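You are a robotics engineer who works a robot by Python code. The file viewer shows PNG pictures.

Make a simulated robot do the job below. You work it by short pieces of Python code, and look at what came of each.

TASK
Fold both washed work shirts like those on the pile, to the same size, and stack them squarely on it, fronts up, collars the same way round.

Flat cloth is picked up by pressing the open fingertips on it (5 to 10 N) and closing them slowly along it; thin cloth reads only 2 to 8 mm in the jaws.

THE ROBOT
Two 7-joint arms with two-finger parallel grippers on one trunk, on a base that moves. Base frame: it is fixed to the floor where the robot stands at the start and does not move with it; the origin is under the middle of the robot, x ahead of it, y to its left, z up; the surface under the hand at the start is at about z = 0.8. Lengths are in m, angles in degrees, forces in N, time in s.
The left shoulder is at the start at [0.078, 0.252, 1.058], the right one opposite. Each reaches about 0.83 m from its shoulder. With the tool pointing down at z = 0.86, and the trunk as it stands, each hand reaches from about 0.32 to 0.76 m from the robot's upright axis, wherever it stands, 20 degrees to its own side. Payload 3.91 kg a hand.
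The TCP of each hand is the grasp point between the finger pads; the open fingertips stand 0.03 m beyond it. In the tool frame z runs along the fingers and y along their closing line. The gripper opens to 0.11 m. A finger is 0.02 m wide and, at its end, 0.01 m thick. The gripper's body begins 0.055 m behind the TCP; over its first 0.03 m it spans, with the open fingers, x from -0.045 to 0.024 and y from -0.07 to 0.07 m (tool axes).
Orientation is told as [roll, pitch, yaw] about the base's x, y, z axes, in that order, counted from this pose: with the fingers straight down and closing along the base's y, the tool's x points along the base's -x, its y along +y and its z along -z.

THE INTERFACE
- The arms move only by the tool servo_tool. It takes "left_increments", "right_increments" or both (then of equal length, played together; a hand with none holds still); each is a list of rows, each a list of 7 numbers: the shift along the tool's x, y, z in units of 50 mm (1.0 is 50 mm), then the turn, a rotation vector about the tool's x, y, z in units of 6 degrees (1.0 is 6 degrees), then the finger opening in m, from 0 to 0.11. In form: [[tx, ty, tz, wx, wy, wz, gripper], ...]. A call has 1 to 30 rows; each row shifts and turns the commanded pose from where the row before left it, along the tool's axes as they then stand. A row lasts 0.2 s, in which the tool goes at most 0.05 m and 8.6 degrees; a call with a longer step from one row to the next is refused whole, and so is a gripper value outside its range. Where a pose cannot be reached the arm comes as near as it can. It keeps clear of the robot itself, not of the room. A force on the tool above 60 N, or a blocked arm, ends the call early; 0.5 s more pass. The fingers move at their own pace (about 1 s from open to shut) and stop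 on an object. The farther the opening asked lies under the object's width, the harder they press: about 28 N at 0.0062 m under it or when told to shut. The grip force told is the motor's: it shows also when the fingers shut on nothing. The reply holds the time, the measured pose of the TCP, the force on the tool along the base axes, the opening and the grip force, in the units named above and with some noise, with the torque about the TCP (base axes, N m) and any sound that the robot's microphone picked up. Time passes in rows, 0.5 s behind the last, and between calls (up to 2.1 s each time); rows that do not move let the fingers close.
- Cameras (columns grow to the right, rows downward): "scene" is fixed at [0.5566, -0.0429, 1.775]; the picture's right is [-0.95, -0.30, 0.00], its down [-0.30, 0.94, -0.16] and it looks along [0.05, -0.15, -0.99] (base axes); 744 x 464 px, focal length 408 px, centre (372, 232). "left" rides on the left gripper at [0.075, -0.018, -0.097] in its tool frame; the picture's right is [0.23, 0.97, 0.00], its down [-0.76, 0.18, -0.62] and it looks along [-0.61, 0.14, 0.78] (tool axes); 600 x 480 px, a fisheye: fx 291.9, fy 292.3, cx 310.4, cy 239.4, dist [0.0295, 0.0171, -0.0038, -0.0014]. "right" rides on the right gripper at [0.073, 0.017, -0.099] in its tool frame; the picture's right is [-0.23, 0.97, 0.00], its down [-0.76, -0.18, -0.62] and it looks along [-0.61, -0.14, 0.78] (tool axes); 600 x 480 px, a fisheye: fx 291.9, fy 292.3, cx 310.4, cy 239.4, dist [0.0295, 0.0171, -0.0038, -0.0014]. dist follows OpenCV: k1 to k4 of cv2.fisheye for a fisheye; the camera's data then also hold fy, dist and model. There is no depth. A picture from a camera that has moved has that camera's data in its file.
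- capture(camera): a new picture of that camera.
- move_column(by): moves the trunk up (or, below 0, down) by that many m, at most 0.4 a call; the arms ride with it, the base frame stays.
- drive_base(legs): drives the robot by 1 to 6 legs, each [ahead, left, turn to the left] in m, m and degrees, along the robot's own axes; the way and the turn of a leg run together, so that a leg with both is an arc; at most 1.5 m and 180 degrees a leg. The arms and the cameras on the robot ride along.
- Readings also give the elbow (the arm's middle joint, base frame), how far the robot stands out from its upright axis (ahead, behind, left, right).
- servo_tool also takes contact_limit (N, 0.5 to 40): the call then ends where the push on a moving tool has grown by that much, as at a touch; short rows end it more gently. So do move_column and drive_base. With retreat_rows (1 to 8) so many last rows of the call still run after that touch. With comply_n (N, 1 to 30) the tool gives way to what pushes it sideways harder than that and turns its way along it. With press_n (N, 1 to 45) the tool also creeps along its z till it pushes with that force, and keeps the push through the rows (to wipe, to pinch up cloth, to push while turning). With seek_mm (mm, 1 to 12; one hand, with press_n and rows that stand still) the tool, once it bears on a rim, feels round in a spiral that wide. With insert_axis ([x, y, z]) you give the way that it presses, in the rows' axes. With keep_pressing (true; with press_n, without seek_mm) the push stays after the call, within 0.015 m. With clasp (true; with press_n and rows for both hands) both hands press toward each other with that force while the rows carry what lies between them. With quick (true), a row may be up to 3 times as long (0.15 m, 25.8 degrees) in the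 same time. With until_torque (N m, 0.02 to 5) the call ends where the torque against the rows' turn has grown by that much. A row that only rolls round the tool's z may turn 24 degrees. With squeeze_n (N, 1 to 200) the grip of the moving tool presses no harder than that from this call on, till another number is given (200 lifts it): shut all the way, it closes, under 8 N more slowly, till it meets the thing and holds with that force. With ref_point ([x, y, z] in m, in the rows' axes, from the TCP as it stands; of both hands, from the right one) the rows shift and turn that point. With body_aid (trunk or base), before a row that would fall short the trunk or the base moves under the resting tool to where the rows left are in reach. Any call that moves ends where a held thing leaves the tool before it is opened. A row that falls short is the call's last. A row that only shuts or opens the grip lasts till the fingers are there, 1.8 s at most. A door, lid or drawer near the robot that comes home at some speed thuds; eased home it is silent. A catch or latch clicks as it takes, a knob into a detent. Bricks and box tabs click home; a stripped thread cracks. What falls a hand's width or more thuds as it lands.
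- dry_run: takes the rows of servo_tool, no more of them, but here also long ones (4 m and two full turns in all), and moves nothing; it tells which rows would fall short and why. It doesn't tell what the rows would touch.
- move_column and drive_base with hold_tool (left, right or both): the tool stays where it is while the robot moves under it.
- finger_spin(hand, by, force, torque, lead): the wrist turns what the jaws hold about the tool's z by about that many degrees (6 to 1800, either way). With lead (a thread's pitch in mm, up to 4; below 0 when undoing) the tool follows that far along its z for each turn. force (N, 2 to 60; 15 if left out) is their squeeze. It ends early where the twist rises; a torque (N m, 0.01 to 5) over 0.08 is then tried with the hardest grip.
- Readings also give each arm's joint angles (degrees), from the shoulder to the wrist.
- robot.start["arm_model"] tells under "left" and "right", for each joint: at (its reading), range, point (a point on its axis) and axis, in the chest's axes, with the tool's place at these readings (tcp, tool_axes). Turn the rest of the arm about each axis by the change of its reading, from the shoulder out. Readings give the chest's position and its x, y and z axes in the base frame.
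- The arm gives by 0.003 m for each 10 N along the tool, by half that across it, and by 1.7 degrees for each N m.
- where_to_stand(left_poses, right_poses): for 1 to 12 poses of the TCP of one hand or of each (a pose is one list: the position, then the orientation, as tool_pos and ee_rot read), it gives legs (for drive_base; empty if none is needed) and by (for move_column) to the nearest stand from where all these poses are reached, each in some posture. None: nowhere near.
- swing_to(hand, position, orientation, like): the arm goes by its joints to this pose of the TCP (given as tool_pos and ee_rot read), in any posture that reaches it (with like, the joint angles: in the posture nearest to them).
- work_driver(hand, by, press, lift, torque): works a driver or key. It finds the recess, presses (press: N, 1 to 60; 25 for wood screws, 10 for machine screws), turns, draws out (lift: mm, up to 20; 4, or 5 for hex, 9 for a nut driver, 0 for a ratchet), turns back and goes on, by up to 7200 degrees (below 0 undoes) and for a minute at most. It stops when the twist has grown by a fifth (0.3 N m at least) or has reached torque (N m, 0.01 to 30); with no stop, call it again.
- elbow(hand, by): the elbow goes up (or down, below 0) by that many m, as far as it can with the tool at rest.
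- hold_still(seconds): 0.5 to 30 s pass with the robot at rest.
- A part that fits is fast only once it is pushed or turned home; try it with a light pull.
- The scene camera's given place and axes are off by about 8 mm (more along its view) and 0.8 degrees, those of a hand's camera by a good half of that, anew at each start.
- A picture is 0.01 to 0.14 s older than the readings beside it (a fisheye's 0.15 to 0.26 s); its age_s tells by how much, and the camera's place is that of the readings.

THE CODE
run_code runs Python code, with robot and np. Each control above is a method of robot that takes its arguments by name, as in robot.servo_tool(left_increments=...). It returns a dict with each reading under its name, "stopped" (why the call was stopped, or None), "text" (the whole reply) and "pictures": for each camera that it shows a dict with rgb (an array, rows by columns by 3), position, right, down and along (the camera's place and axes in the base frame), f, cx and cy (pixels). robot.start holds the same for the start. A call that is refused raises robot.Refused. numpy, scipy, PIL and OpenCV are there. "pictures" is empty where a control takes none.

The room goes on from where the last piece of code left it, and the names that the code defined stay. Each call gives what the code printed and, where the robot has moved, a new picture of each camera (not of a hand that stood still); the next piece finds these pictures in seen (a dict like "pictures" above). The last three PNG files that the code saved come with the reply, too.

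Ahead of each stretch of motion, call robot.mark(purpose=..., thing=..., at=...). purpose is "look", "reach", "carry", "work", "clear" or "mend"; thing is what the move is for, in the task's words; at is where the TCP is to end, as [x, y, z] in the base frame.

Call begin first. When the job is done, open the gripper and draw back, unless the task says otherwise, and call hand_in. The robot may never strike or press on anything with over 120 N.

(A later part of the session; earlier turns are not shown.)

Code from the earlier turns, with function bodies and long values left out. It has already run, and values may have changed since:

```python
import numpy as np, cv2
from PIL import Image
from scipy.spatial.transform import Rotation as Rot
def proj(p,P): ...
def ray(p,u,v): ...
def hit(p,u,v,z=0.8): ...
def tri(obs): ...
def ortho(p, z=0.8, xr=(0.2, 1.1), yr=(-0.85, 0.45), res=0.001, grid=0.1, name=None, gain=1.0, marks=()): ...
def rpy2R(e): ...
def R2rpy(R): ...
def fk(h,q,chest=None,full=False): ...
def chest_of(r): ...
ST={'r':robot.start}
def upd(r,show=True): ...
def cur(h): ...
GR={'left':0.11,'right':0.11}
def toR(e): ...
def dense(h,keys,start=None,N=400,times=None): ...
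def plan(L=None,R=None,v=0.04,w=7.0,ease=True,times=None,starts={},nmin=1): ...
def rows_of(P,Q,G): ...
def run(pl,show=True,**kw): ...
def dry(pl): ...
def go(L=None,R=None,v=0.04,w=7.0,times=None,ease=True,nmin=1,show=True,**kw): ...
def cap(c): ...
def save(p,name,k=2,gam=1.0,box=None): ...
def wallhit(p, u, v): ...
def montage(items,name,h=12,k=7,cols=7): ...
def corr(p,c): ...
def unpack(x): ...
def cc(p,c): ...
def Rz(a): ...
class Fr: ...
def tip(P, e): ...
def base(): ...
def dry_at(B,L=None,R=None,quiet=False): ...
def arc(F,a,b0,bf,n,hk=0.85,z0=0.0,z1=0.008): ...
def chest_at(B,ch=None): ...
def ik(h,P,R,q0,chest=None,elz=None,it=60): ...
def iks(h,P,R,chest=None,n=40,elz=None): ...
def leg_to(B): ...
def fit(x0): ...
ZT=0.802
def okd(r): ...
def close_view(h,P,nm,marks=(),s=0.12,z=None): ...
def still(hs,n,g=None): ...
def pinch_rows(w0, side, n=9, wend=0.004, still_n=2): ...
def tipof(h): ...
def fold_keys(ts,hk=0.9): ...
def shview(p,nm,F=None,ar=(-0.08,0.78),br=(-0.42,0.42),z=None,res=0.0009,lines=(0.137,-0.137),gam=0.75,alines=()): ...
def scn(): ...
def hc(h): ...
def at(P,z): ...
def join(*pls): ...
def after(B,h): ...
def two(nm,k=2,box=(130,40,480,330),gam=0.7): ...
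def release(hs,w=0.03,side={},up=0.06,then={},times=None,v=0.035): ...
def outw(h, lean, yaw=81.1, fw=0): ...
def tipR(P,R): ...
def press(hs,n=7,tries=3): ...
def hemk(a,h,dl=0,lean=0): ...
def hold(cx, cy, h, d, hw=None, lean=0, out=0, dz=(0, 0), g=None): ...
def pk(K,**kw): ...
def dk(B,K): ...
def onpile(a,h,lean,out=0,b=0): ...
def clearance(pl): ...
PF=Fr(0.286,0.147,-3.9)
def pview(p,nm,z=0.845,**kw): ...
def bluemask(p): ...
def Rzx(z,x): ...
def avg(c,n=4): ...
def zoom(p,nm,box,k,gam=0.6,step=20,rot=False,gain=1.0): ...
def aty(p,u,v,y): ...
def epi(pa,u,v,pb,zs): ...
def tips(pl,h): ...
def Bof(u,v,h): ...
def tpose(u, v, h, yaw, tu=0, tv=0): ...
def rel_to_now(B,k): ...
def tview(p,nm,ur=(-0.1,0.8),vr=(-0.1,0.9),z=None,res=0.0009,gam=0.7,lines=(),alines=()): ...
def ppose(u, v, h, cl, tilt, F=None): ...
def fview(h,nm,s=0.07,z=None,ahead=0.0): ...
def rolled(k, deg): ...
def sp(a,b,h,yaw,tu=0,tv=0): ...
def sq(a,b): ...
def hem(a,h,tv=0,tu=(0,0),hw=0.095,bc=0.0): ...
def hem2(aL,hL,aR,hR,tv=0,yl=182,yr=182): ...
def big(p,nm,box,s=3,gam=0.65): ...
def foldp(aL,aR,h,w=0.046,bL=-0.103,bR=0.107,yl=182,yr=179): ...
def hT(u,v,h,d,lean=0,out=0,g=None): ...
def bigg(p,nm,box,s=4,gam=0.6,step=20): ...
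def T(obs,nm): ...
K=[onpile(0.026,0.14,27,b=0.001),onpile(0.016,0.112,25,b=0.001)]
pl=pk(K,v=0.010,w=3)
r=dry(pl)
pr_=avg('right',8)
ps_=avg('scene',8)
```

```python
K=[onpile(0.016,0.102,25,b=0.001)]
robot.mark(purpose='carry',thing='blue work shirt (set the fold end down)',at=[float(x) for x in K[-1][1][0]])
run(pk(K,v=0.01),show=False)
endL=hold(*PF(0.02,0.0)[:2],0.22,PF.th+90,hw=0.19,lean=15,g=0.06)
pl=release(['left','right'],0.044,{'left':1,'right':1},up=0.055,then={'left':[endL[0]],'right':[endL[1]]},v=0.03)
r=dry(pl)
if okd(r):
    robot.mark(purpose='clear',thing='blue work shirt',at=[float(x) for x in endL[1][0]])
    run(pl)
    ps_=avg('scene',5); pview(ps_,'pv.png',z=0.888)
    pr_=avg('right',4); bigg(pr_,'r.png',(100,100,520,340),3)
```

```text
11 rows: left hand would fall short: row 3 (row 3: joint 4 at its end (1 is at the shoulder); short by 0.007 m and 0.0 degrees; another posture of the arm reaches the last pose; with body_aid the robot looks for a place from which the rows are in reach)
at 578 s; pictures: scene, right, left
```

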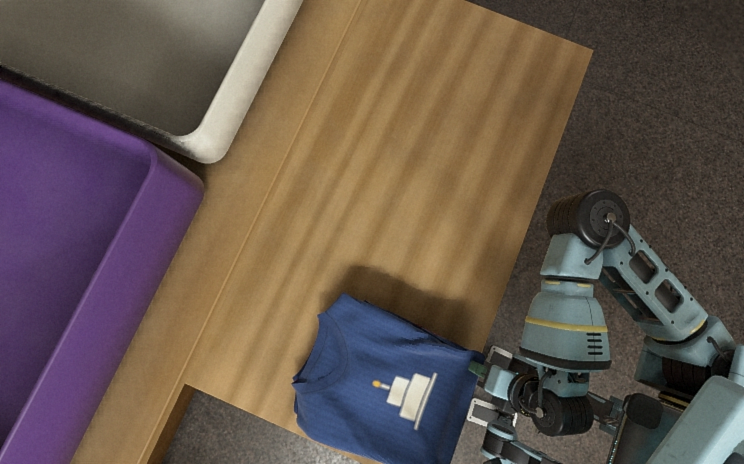

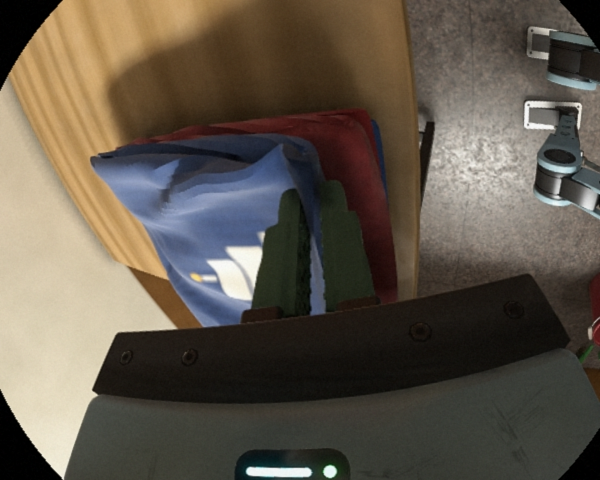

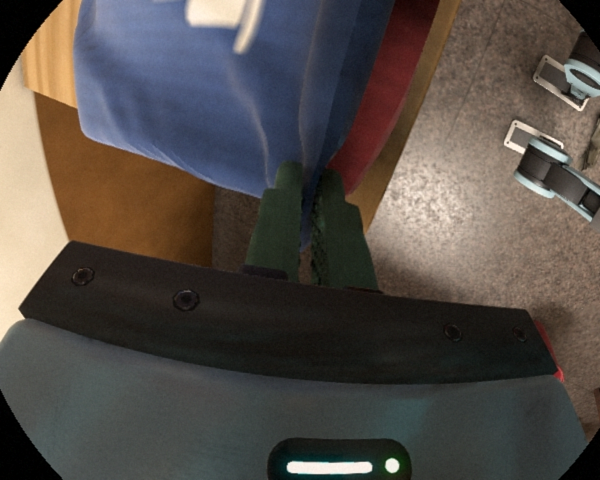

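```python
w=0.044
K1=[];st={}
for h in('left','right'):
    p,Rr=cur(h); t=p+0.03*Rr[:,2]
    R2=onpile(0,0,17)[0][1]; t2=t+R2[:,1]*(w-0.007)/2+[0,0,0.002]
    K1.append((t2-0.03*R2[:,2],R2,w)); st[h]=K1[-1][:2]
a=plan([K1[0]],[K1[1]],v=1,ease=False,nmin=4)
endL=hold(*PF(0.03,0.0)[:2],0.22,PF.th+90,hw=0.19,lean=12,g=0.06)
g=dict(GR); GR.update(left=w,right=w)
b=plan([(K1[0][0]+[0,0,0.055],K1[0][1],w),endL[0]],[(K1[1][0]+[0,0,0.055],K1[1][1],w),endL[1]],v=0.03,starts=st); GR.update(g)
pl=join(a,b); r=dry(pl)
if okd(r):
    robot.mark(purpose='clear',thing='blue work shirt',at=[float(x) for x in endL[1][0]])
    run(pl)
    ps_=avg('scene',5); pview(ps_,'pv.png',z=0.888)
    pr_=avg('right',4); bigg(pr_,'r.png',(100,100,520,340),3)
```

```text
12 rows: every row is in reach
t 583.4 stopped: None
  left [0.3225, 0.3352, 1.0513] [-12.1, 0.2, 85.9] F [-0.5, -0.5, 0.3] w 0.0594 g 0.1 q [140.1, 49.7, -74.1, 127.1, -74.5, 103.7, -9.4] el [0.2451, 0.6301, 1.142]
  right [0.2966, -0.044, 1.0515] [-12.4, 0.0, 86.2] F [0.0, 0.0, -0.4] w 0.0603 g 0.1 q [140.5, 45.9, -75.2, 125.5, 104.6, -102.7, -9.3] el [0.1782, -0.3261, 1.1471]
   left joints allow a turn about the tool's z of: [160.0, -180.0] | right joints allow a turn about the tool's z of: [180.0, -160.0] | robot x, y, heading: [-0.0952, 0.169, -4.8] | stops so far: 1
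at 583 s; pictures: scene, right, left, pv.png, r.png
```

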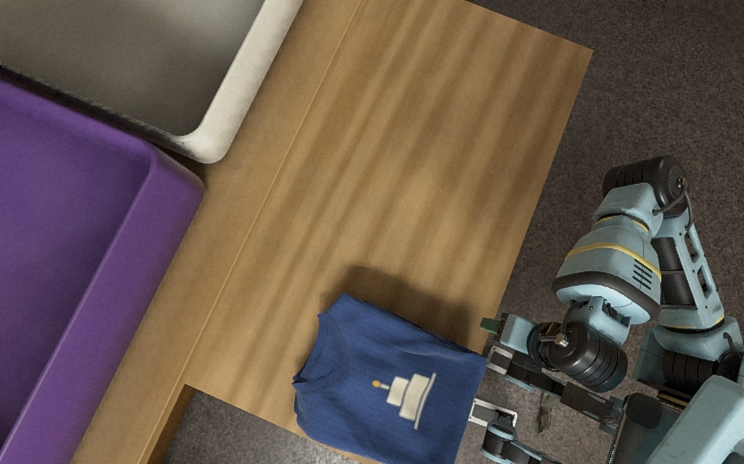

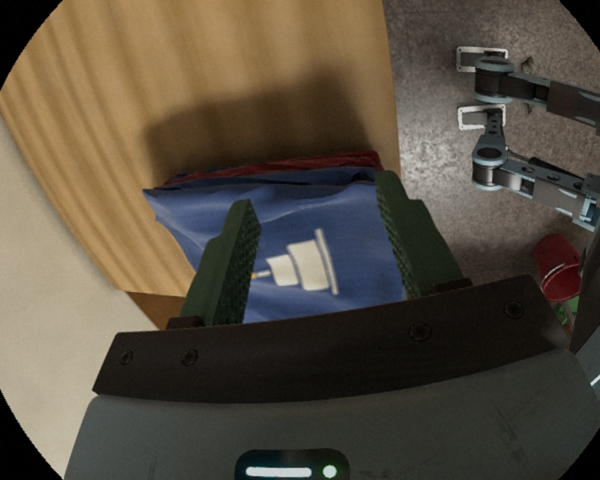

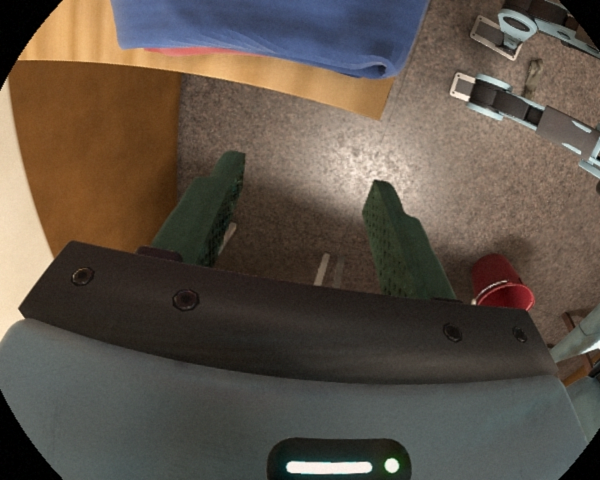

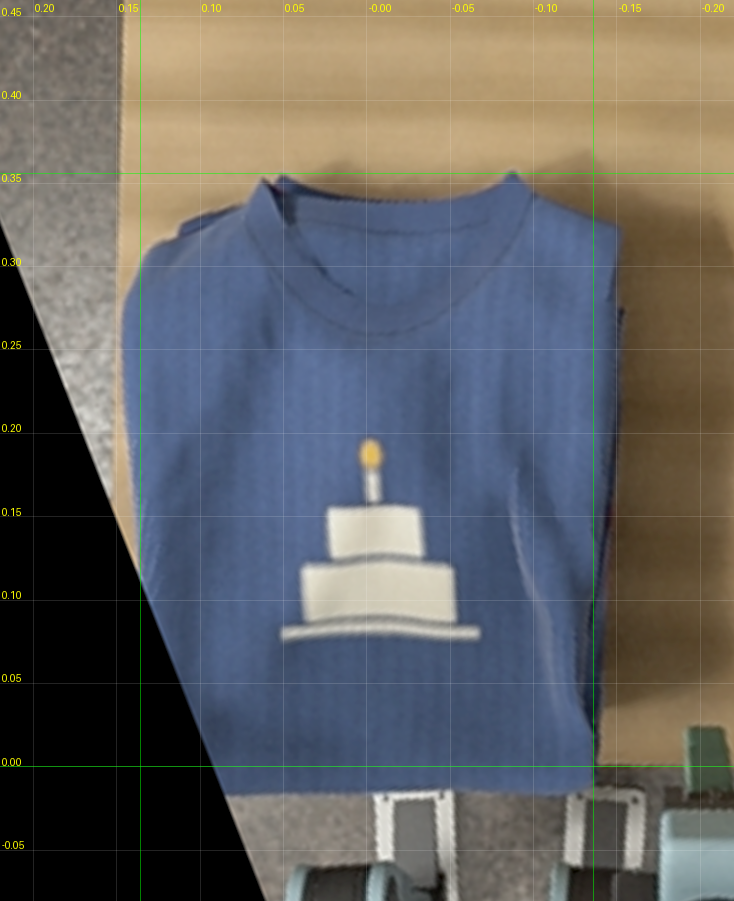

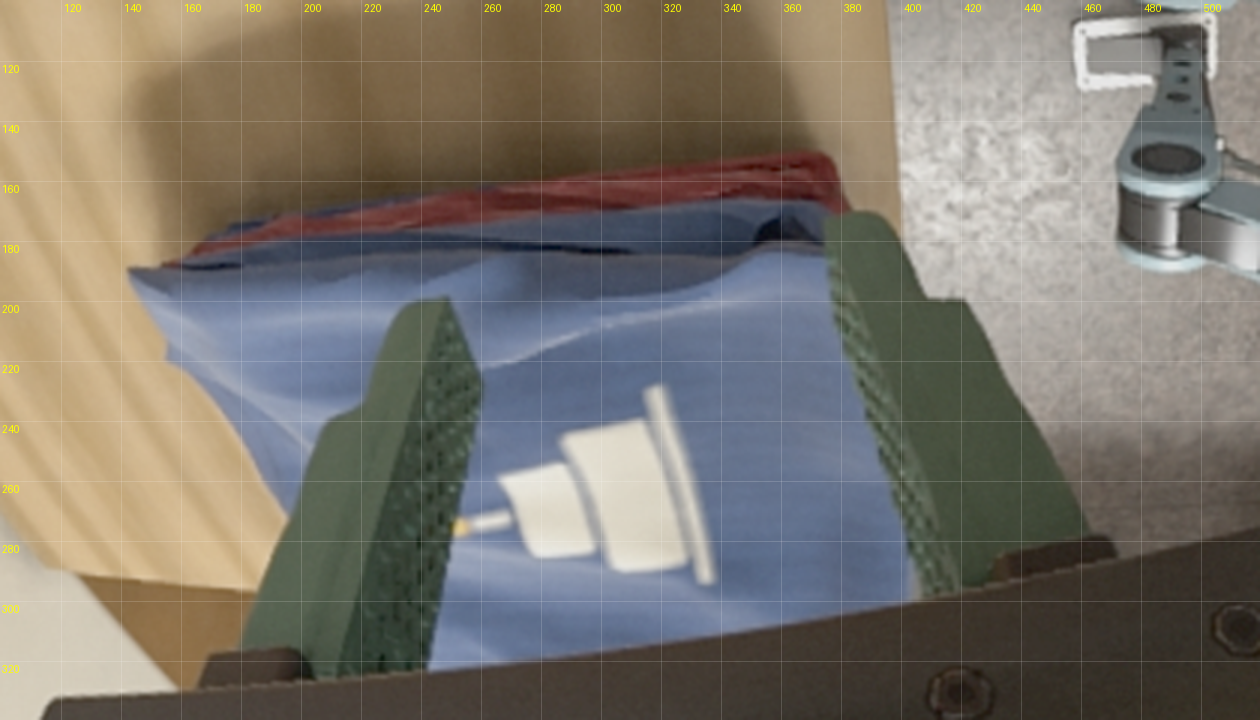

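```python
pr_=avg('right',8); ps_=avg('scene',8); pl_=avg('left',8)
T([(ps_,343,291.5),(pr_,142,189)],'blue sh R')
T([(ps_,316.5,315),(pr_,154,219)],'blue tip R')
T([(ps_,376,383),(pr_,253,275)],'blue flame')
T([(ps_,434,373.5),(pr_,317.5,229)],'plate R')
T([(ps_,416.5,429),(pr_,335,293)],'plate L')
bigg(pl_,'l.png',(90,0,450,140),4); bigg(pr_,'r.png',(130,135,400,235),5,step=10)
shview(pl_,'lo.png',PF,ar=(-0.06,0.40),br=(0.0,0.22),z=0.885,res=0.0005,lines=(0.136,),alines=(0,0.356))
```

```text
blue sh R [ 0.3238 -0.152   0.8799] h 0.078 [array([-0. ,  0.6]), array([-0.6, -0.7])]
blue tip R [ 0.3609 -0.0845  0.8592] h 0.057 [array([-0. , -0.5]), array([0.4, 0.4])]
blue flame [ 0.1879 -0.0043  0.8994] h 0.097 [array([0.2, 0.5]), array([-0.5, -0.4])]
plate R [ 0.0816 -0.0664  0.8859] h 0.084 [array([-0.4, -0.7]), array([1.1, 0.9])]
plate L [0.0791 0.0494 0.8863] h 0.084 [array([-1.1, -1.5]), array([2.1, 1.4])]
at 583 s; pictures: l.png, r.png, lo.png
```

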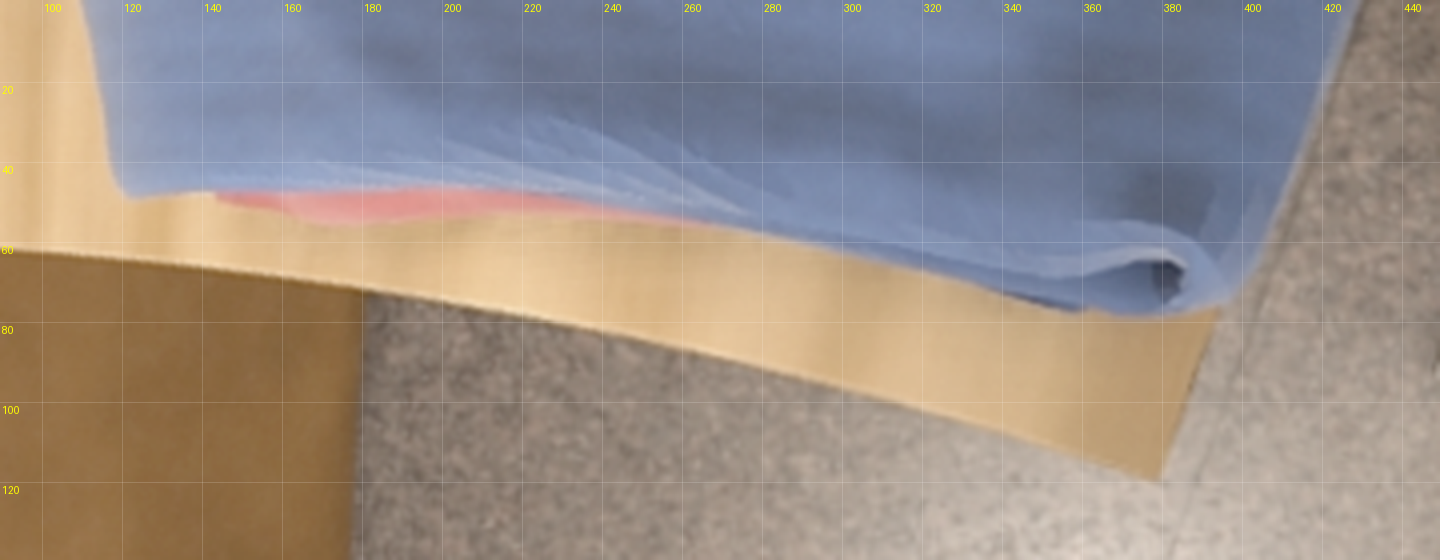

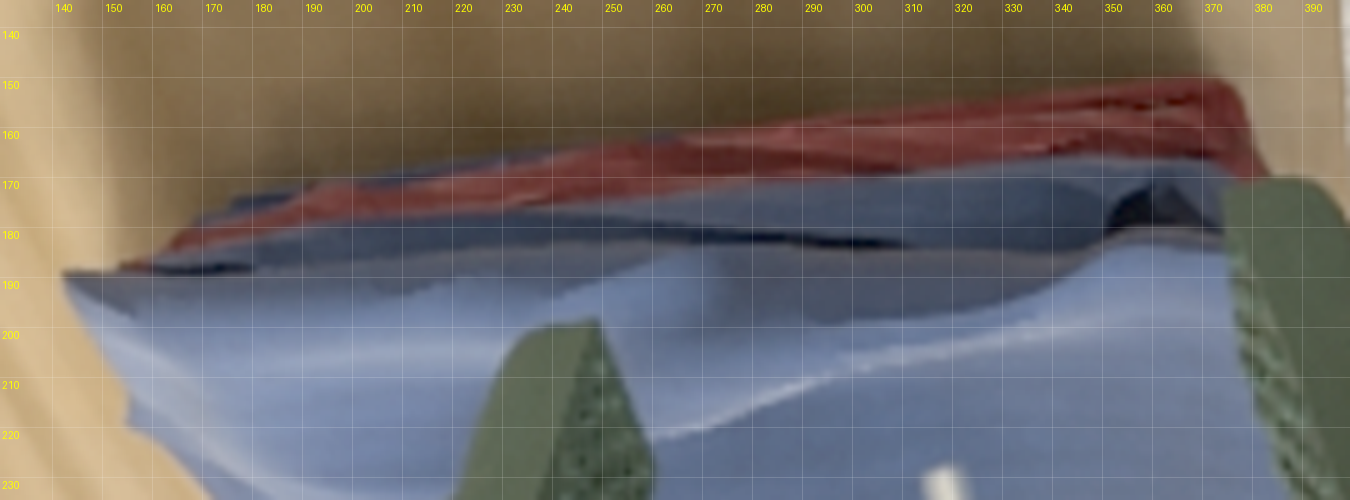

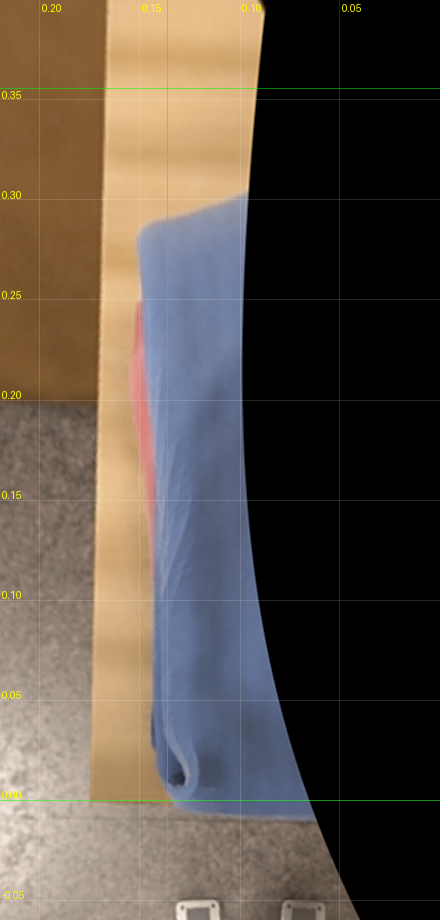

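```python
def pat(aL,aR,bL,bR,h,out=-6,lean=0,g=0.06):
    K=[]
    for s,a,b in((1,aL,bL),(-1,aR,bR)):
        Rr=PF.R@Rot.from_euler('xy',[-s*out,-lean],degrees=True).as_matrix()@rpy2R([0,0,90])
        K.append(tipR(PF(a,b,ZT+h),Rr)+(g,))
    return K
Kp=[pat(0.17,0.19,0.192,-0.192,0.14,-2,5),pat(0.237,0.268,0.183,-0.18,0.05),pat(0.237,0.268,0.178,-0.174,0.023),pat(0.237,0.268,0.149,-0.149,0.023)]
dk(base(),Kp)
for k in Kp[-1]: print(PF.inv(k[0]).round(3), (PF.R.T@k[1][:,2]).round(2))
print('left cam at',PF.inv(Kp[-1][0][0]+Kp[-1][0][1]@np.array([0.075,-0.018,-0.097])).round(3))
pview(ps_,'pv.png',z=0.875)
```

```text
[-0.0952, 0.169, -4.8] ['every row is in reach']
[0.237 0.146 0.855] [ 0.    0.1  -0.99]
[ 0.268 -0.146  0.855] [-0.   -0.1  -0.99]
left cam at [0.255 0.061 0.943]
at 583 s; pictures: scene, pv.png
```

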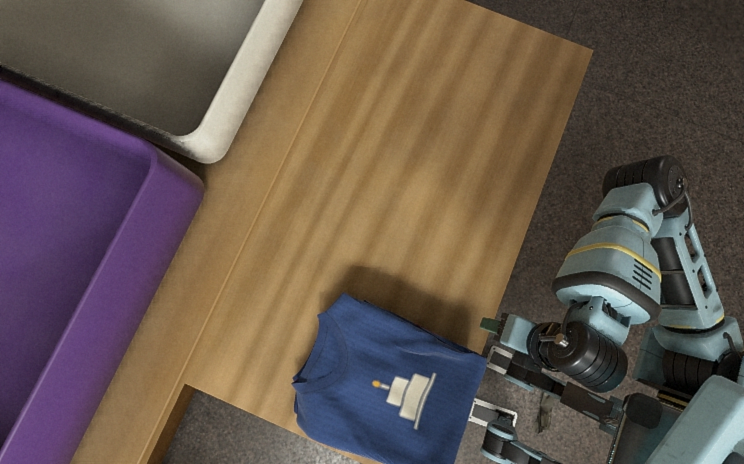

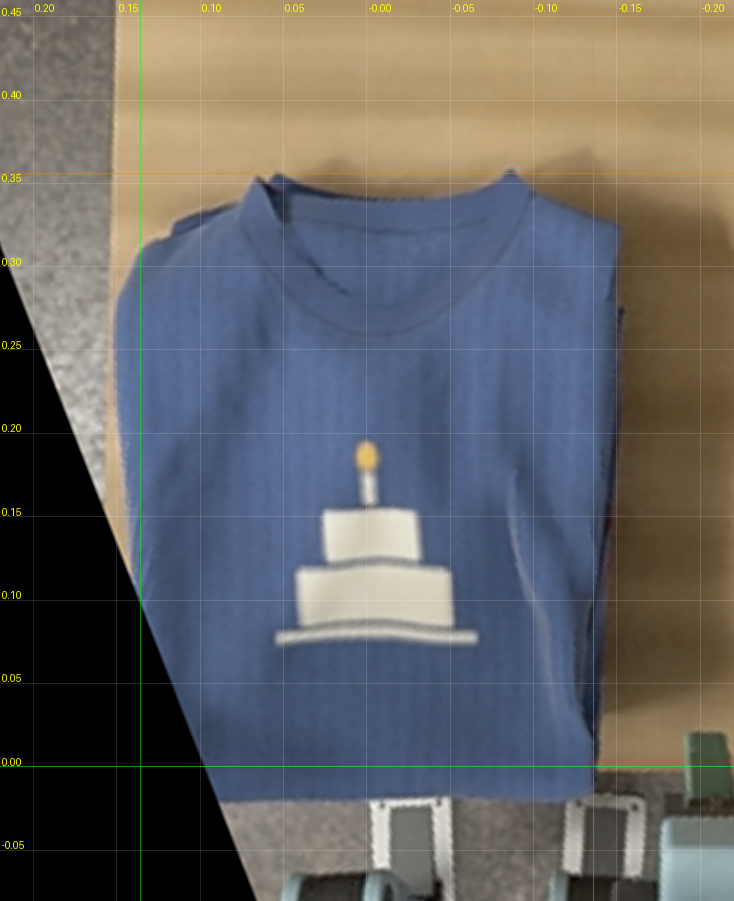

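```python
pl=pk(Kp[:3],v=0.04); r=dry(pl)
if okd(r):
    robot.mark(purpose='reach',thing='stack of work shirts (its sides)',at=[float(x) for x in Kp[2][1][0]])
    run(pl)
    pl_=avg('left',4); pr_=avg('right',4); ps_=avg('scene',3)
    bigg(pr_,'r.png',(0,80,600,380),2,step=50); bigg(pl_,'l.png',(0,0,600,300),2,step=50)
```

```text
10 rows: every row is in reach
t 586.0 stopped: None
  left [0.5345, 0.3066, 0.8548] [0.1, -6.2, 86.2] F [-0.4, -0.3, 0.3] w 0.0594 g 0.1 q [120.8, 26.8, -90.9, 74.3, -94.9, 92.9, -41.4] el [0.322, 0.5111, 1.0539]
  right [0.5418, -0.0418, 0.8541] [0.1, 6.2, 86.1] F [0.1, -0.4, 0.1] w 0.0603 g 0.1 q [120.3, 16.7, -90.0, 58.5, 84.1, -92.6, -49.1] el [0.2802, -0.1819, 1.051]
   left joints allow a turn about the tool's z of: [130.0, -210.0] | right joints allow a turn about the tool's z of: [220.0, -120.0] | robot x, y, heading: [-0.0952, 0.169, -4.8] | stops so far: 1
at 586 s; pictures: scene, right, left, r.png, l.png
```

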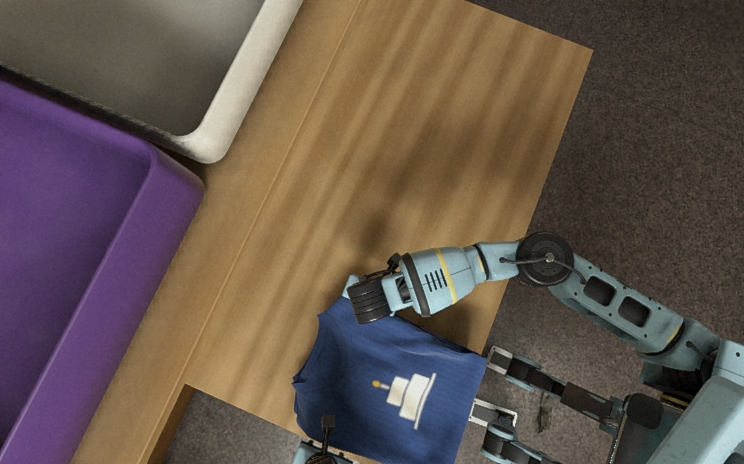

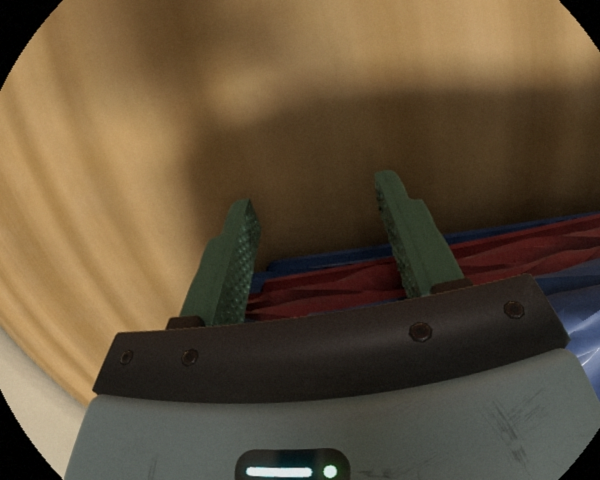

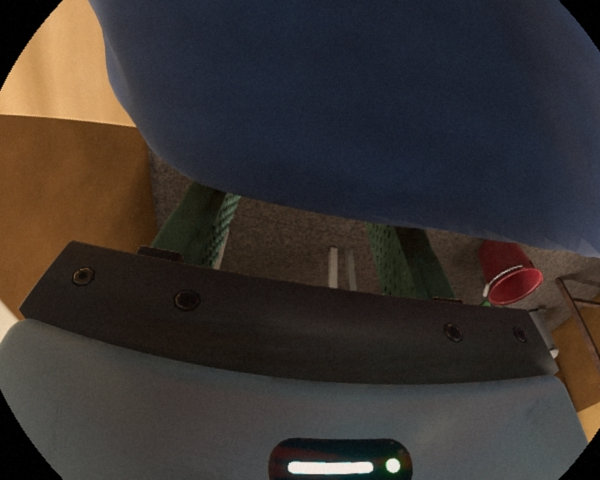

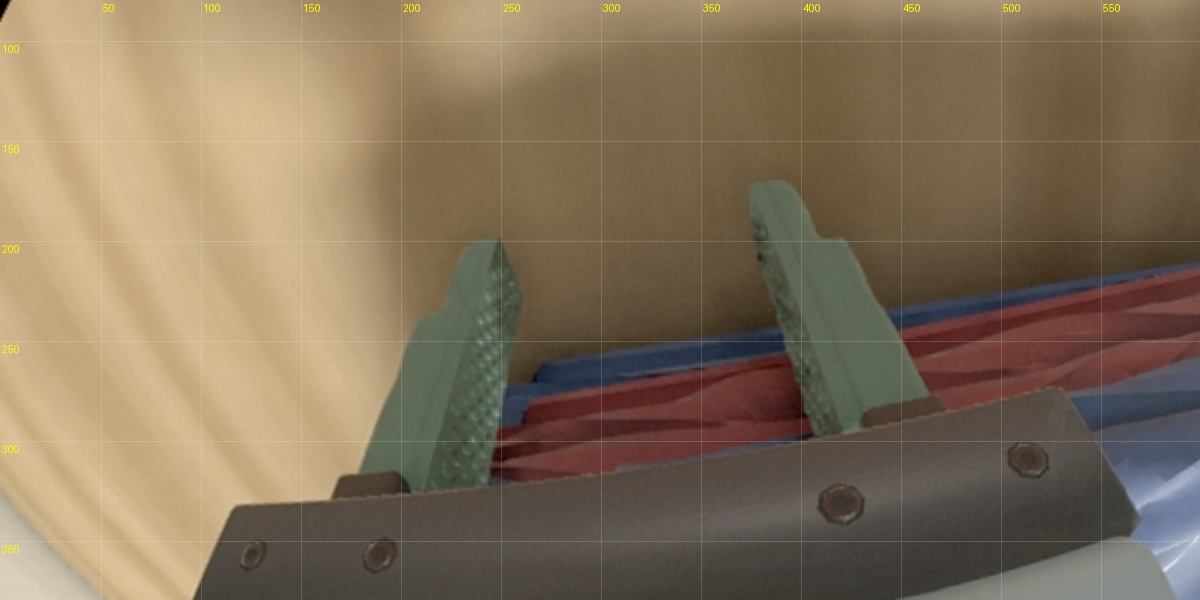

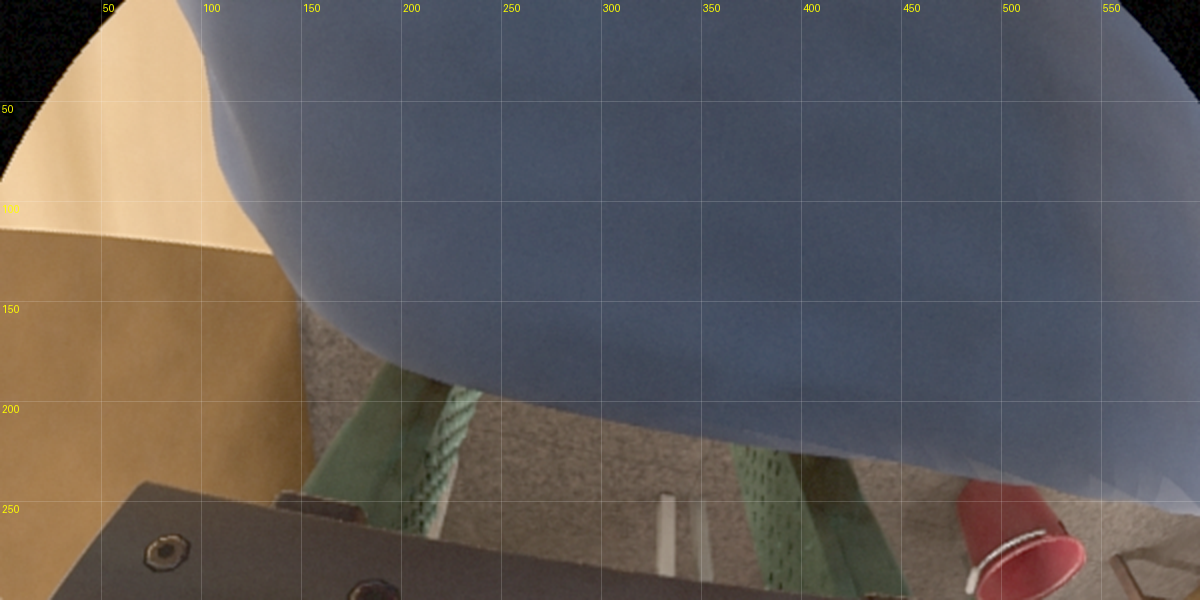

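```python
pl=pk(Kp[3:],v=0.006)
robot.mark(purpose='work',thing='stack of work shirts (pat the sides flush)',at=[float(x) for x in Kp[3][1][0]])
run(pl,contact_limit=5)
print([PF.inv(cur(h)[0]+0.03*cur(h)[1][:,2]).round(4) for h in('left','right')])
ps_=avg('scene',4); pview(ps_,'pv.png',z=0.875)
```

```text
t 588.0 stopped: None
  left [0.5327, 0.278, 0.855] [0.1, -6.4, 86.2] F [0.2, 3.1, 0.8] w 0.0592 g 0.1 q [120.8, 22.8, -90.7, 72.2, -94.9, 93.4, -39.6] el [0.328, 0.488, 1.0532]
  right [0.5431, -0.0166, 0.8552] [0.1, 6.2, 86.1] F [0.4, -0.9, 0.1] w 0.0603 g 0.1 q [121.3, 13.3, -91.6, 56.5, 85.6, -92.1, -47.7] el [0.2851, -0.1631, 1.0552]
   left joints allow a turn about the tool's z of: [130.0, -210.0] | right joints allow a turn about the tool's z of: [220.0, -120.0] | robot x, y, heading: [-0.0952, 0.1691, -4.8] | stops so far: 1
[array([0.2372, 0.1508, 0.8252]), array([ 0.2676, -0.149 ,  0.8254])]
at 590 s; pictures: scene, right, left, pv.png
```

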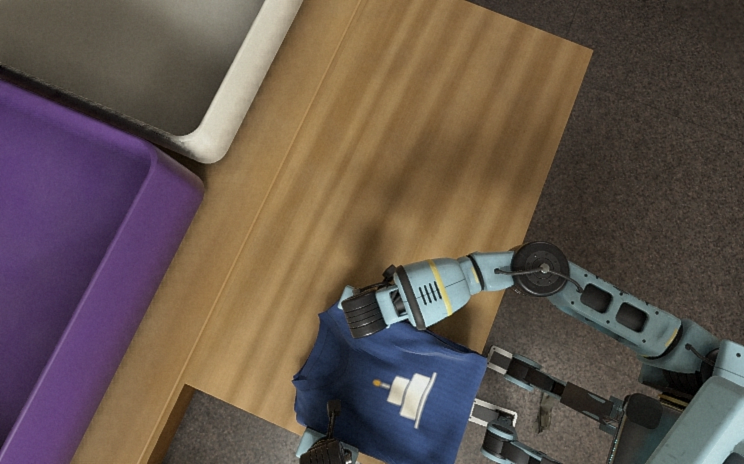

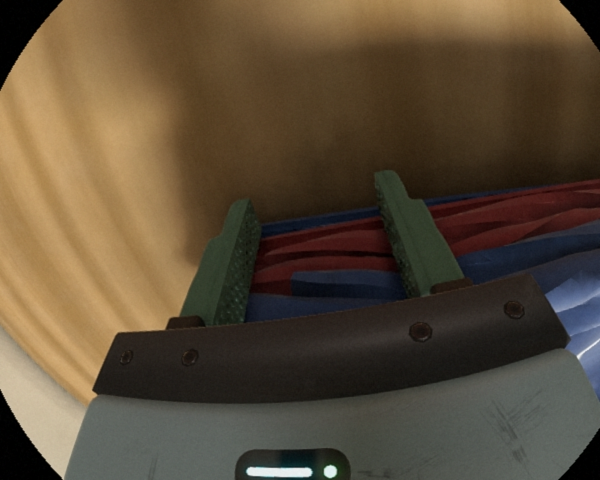

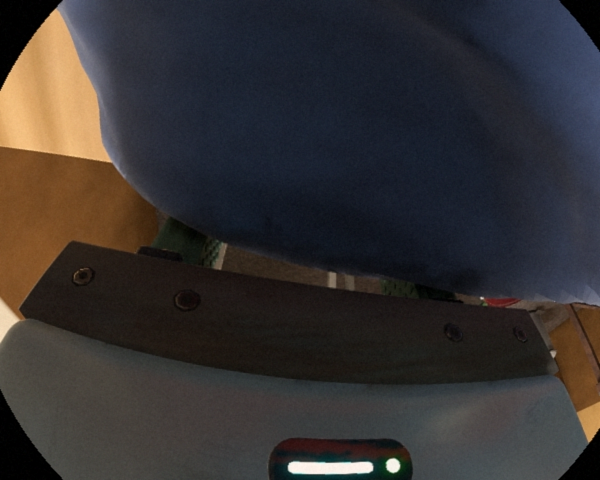

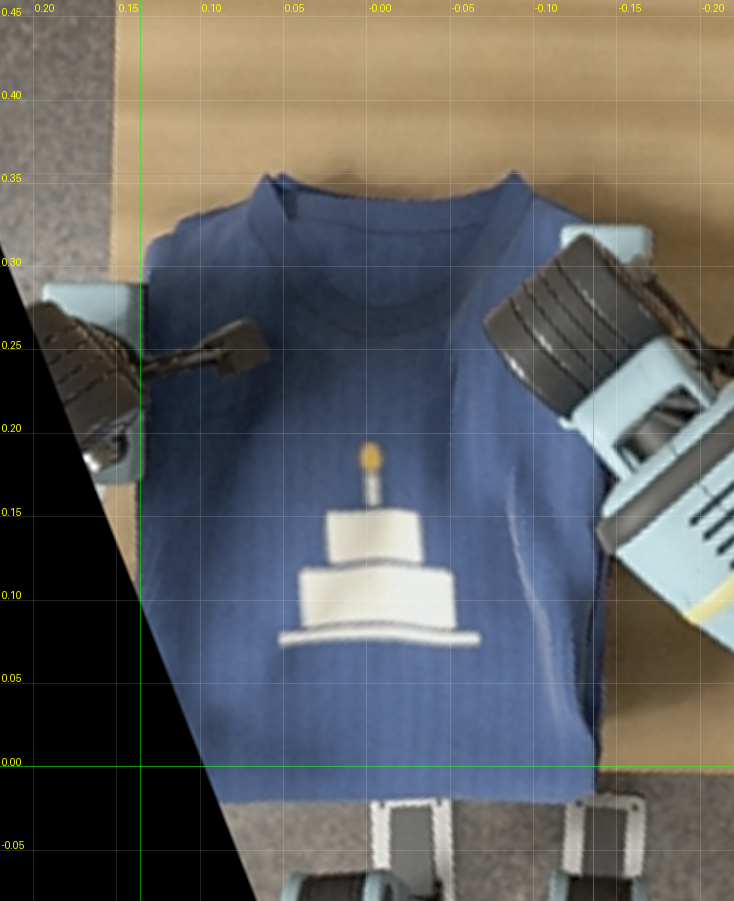

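```python
Kc=[pat(0.237,0.268,0.18,-0.178,0.03),pat(0.225,0.25,0.20,-0.21,0.10,-3,3),pat(0.17,0.17,0.23,-0.26,0.19,0,8)]
pl=pk(Kc,v=0.03); r=dry(pl)
if okd(r):
    robot.mark(purpose='clear',thing='stack of work shirts',at=[float(x) for x in Kc[-1][1][0]])
    run(pl)
    pl_=avg('left',5); pr_=avg('right',5); ps_=avg('scene',5); pview(ps_,'pv.png',z=0.875)
    bigg(pr_,'r.png',(150,150,560,340),3)
    shview(pl_,'lo.png',PF,ar=(-0.06,0.40),br=(0.0,0.22),z=0.86,res=0.0005,lines=(0.136,),alines=(0,0.356))
```

```text
10 rows: every row is in reach
t 595.2 stopped: None
  left [0.4661, 0.3652, 1.0211] [-8.2, 0.3, 86.1] F [-0.4, -0.6, 0.5] w 0.0594 g 0.1 q [134.5, 45.5, -81.6, 98.7, -85.3, 100.6, -35.1] el [0.2669, 0.6092, 1.121]
  right [0.4335, -0.124, 1.02] [-8.1, -0.1, 86.0] F [0.3, 0.0, -0.2] w 0.0603 g 0.1 q [134.3, 45.2, -81.8, 96.5, 94.2, -100.4, -38.9] el [0.1898, -0.3239, 1.121]
   left joints allow a turn about the tool's z of: [130.0, -210.0] | right joints allow a turn about the tool's z of: [210.0, -130.0] | robot x, y, heading: [-0.0952, 0.169, -4.8] | stops so far: 1
at 595 s; pictures: scene, right, left, pv.png, r.png, lo.png
```

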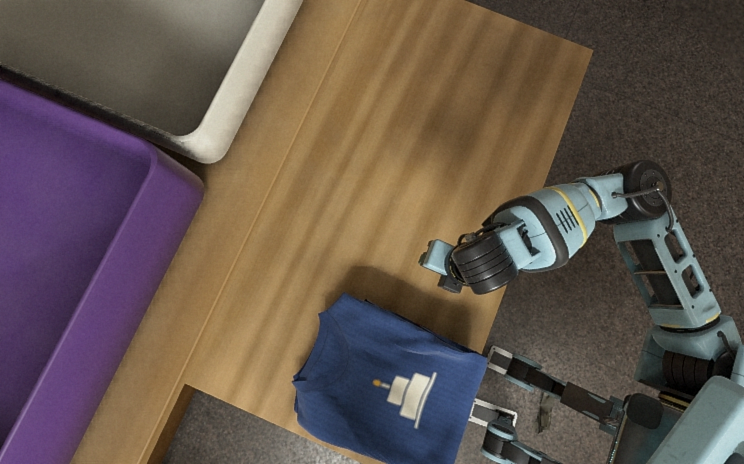

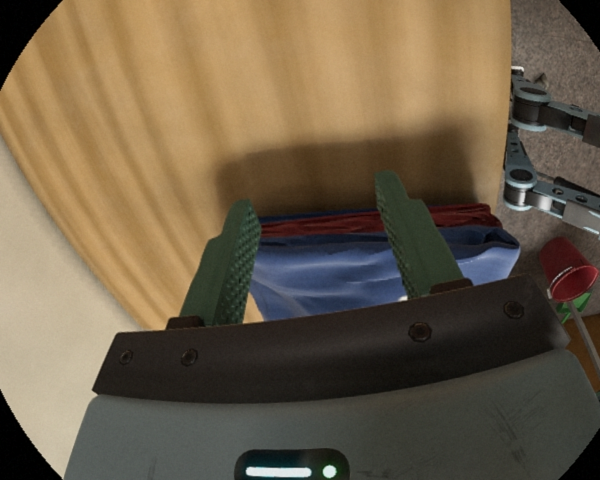

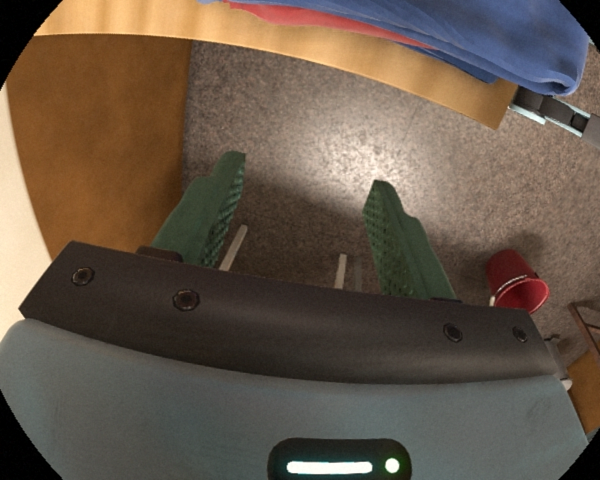

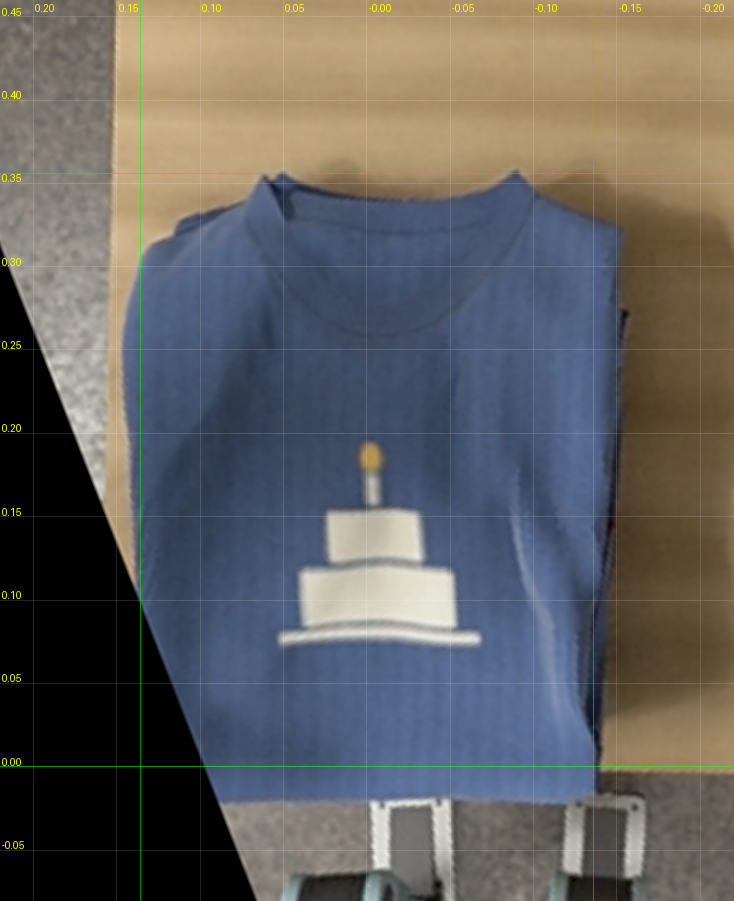

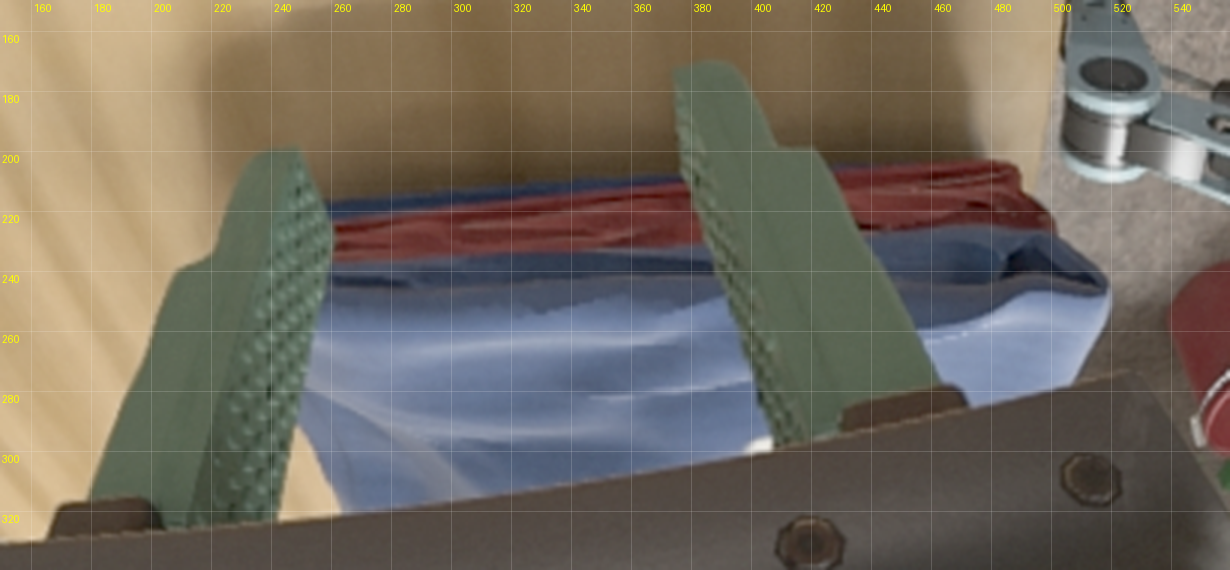

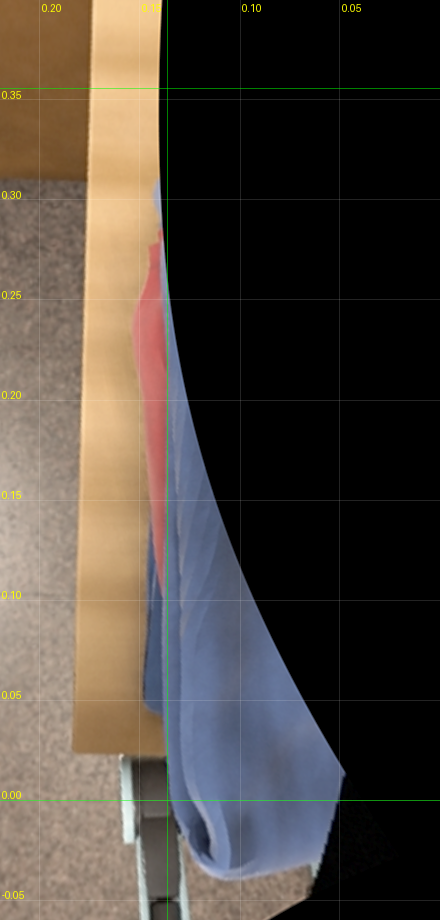

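```python
pl_=avg('left',6); pr_=avg('right',6); ps_=avg('scene',8)
bigg(ps_,'s.png',(280,280,500,464),5)
Image.fromarray(ps_['rgb']).resize((1488,928),Image.LANCZOS).save('all.png')
T([(ps_,486.5,358.5),(pr_,518.5,245)],'blue near-right corner')
T([(ps_,477,353),(pr_,500,222)],'red near-right corner (rough)')
bigg(pl_,'l.png',(180,0,600,140),3)
print(ST['r']['text'])
```

```text
blue near-right corner [-0.0053 -0.1347  0.9019] h 0.1 [array([-1.4, -0.1]), array([ 2.7, -0.4])]
red near-right corner (rough) [ 0.0048 -0.1374  0.8661] h 0.064 [array([-0.6, -0.1]), array([ 1.1, -0.1])]
clock: 595.2
left_tool_pos: [0.4661, 0.3652, 1.0211]
left_ee_rot: [-8.2, 0.3, 86.1]
left_ft_force: [-0.4, -0.6, 0.5]
left_wrist_torque: [0.07, -0.03, 0.01]
left_gripper_width: 0.0594
left_gripper_force: 0.1
left_joint angles: [134.5, 45.5, -81.6, 98.7, -85.3, 100.6, -35.1]
left_elbow: [0.2669, 0.6092, 1.121]
right_tool_pos: [0.4335, -0.124, 1.02]
right_ee_rot: [-8.1, -0.1, 86.0]
right_ft_force: [0.3, 0.0, -0.2]
right_wrist_torque: [0.0, 0.06, 0.02]
right_gripper_width: 0.0603
right_gripper_force: 0.1
right_joint angles: [134.3, 45.2, -81.8, 96.5, 94.2, -100.4, -38.9]
right_elbow: [0.1898, -0.3239, 1.121]
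left joints allow a turn about the tool's z of: [130.0, -210.0]
right joints allow a turn about the tool's z of: [210.0, -130.0]
trunk travel left (down, up): [-0.325, 0.19]
robot x, y, heading: [-0.0952, 0.169, -4.8]
stands out: [0.6, 0.31, 0.54, 0.54]
chest position: [-0.036, 0.1644, 1.0738]
chest axes: [[0.8431, -0.0716, -0.533], [0.0847, 0.9964, 0.0], [0.5311, -0.0452, 0.8461]]
stops so far: 1
at 595 s; pictures: s.png, all.png, l.png
```

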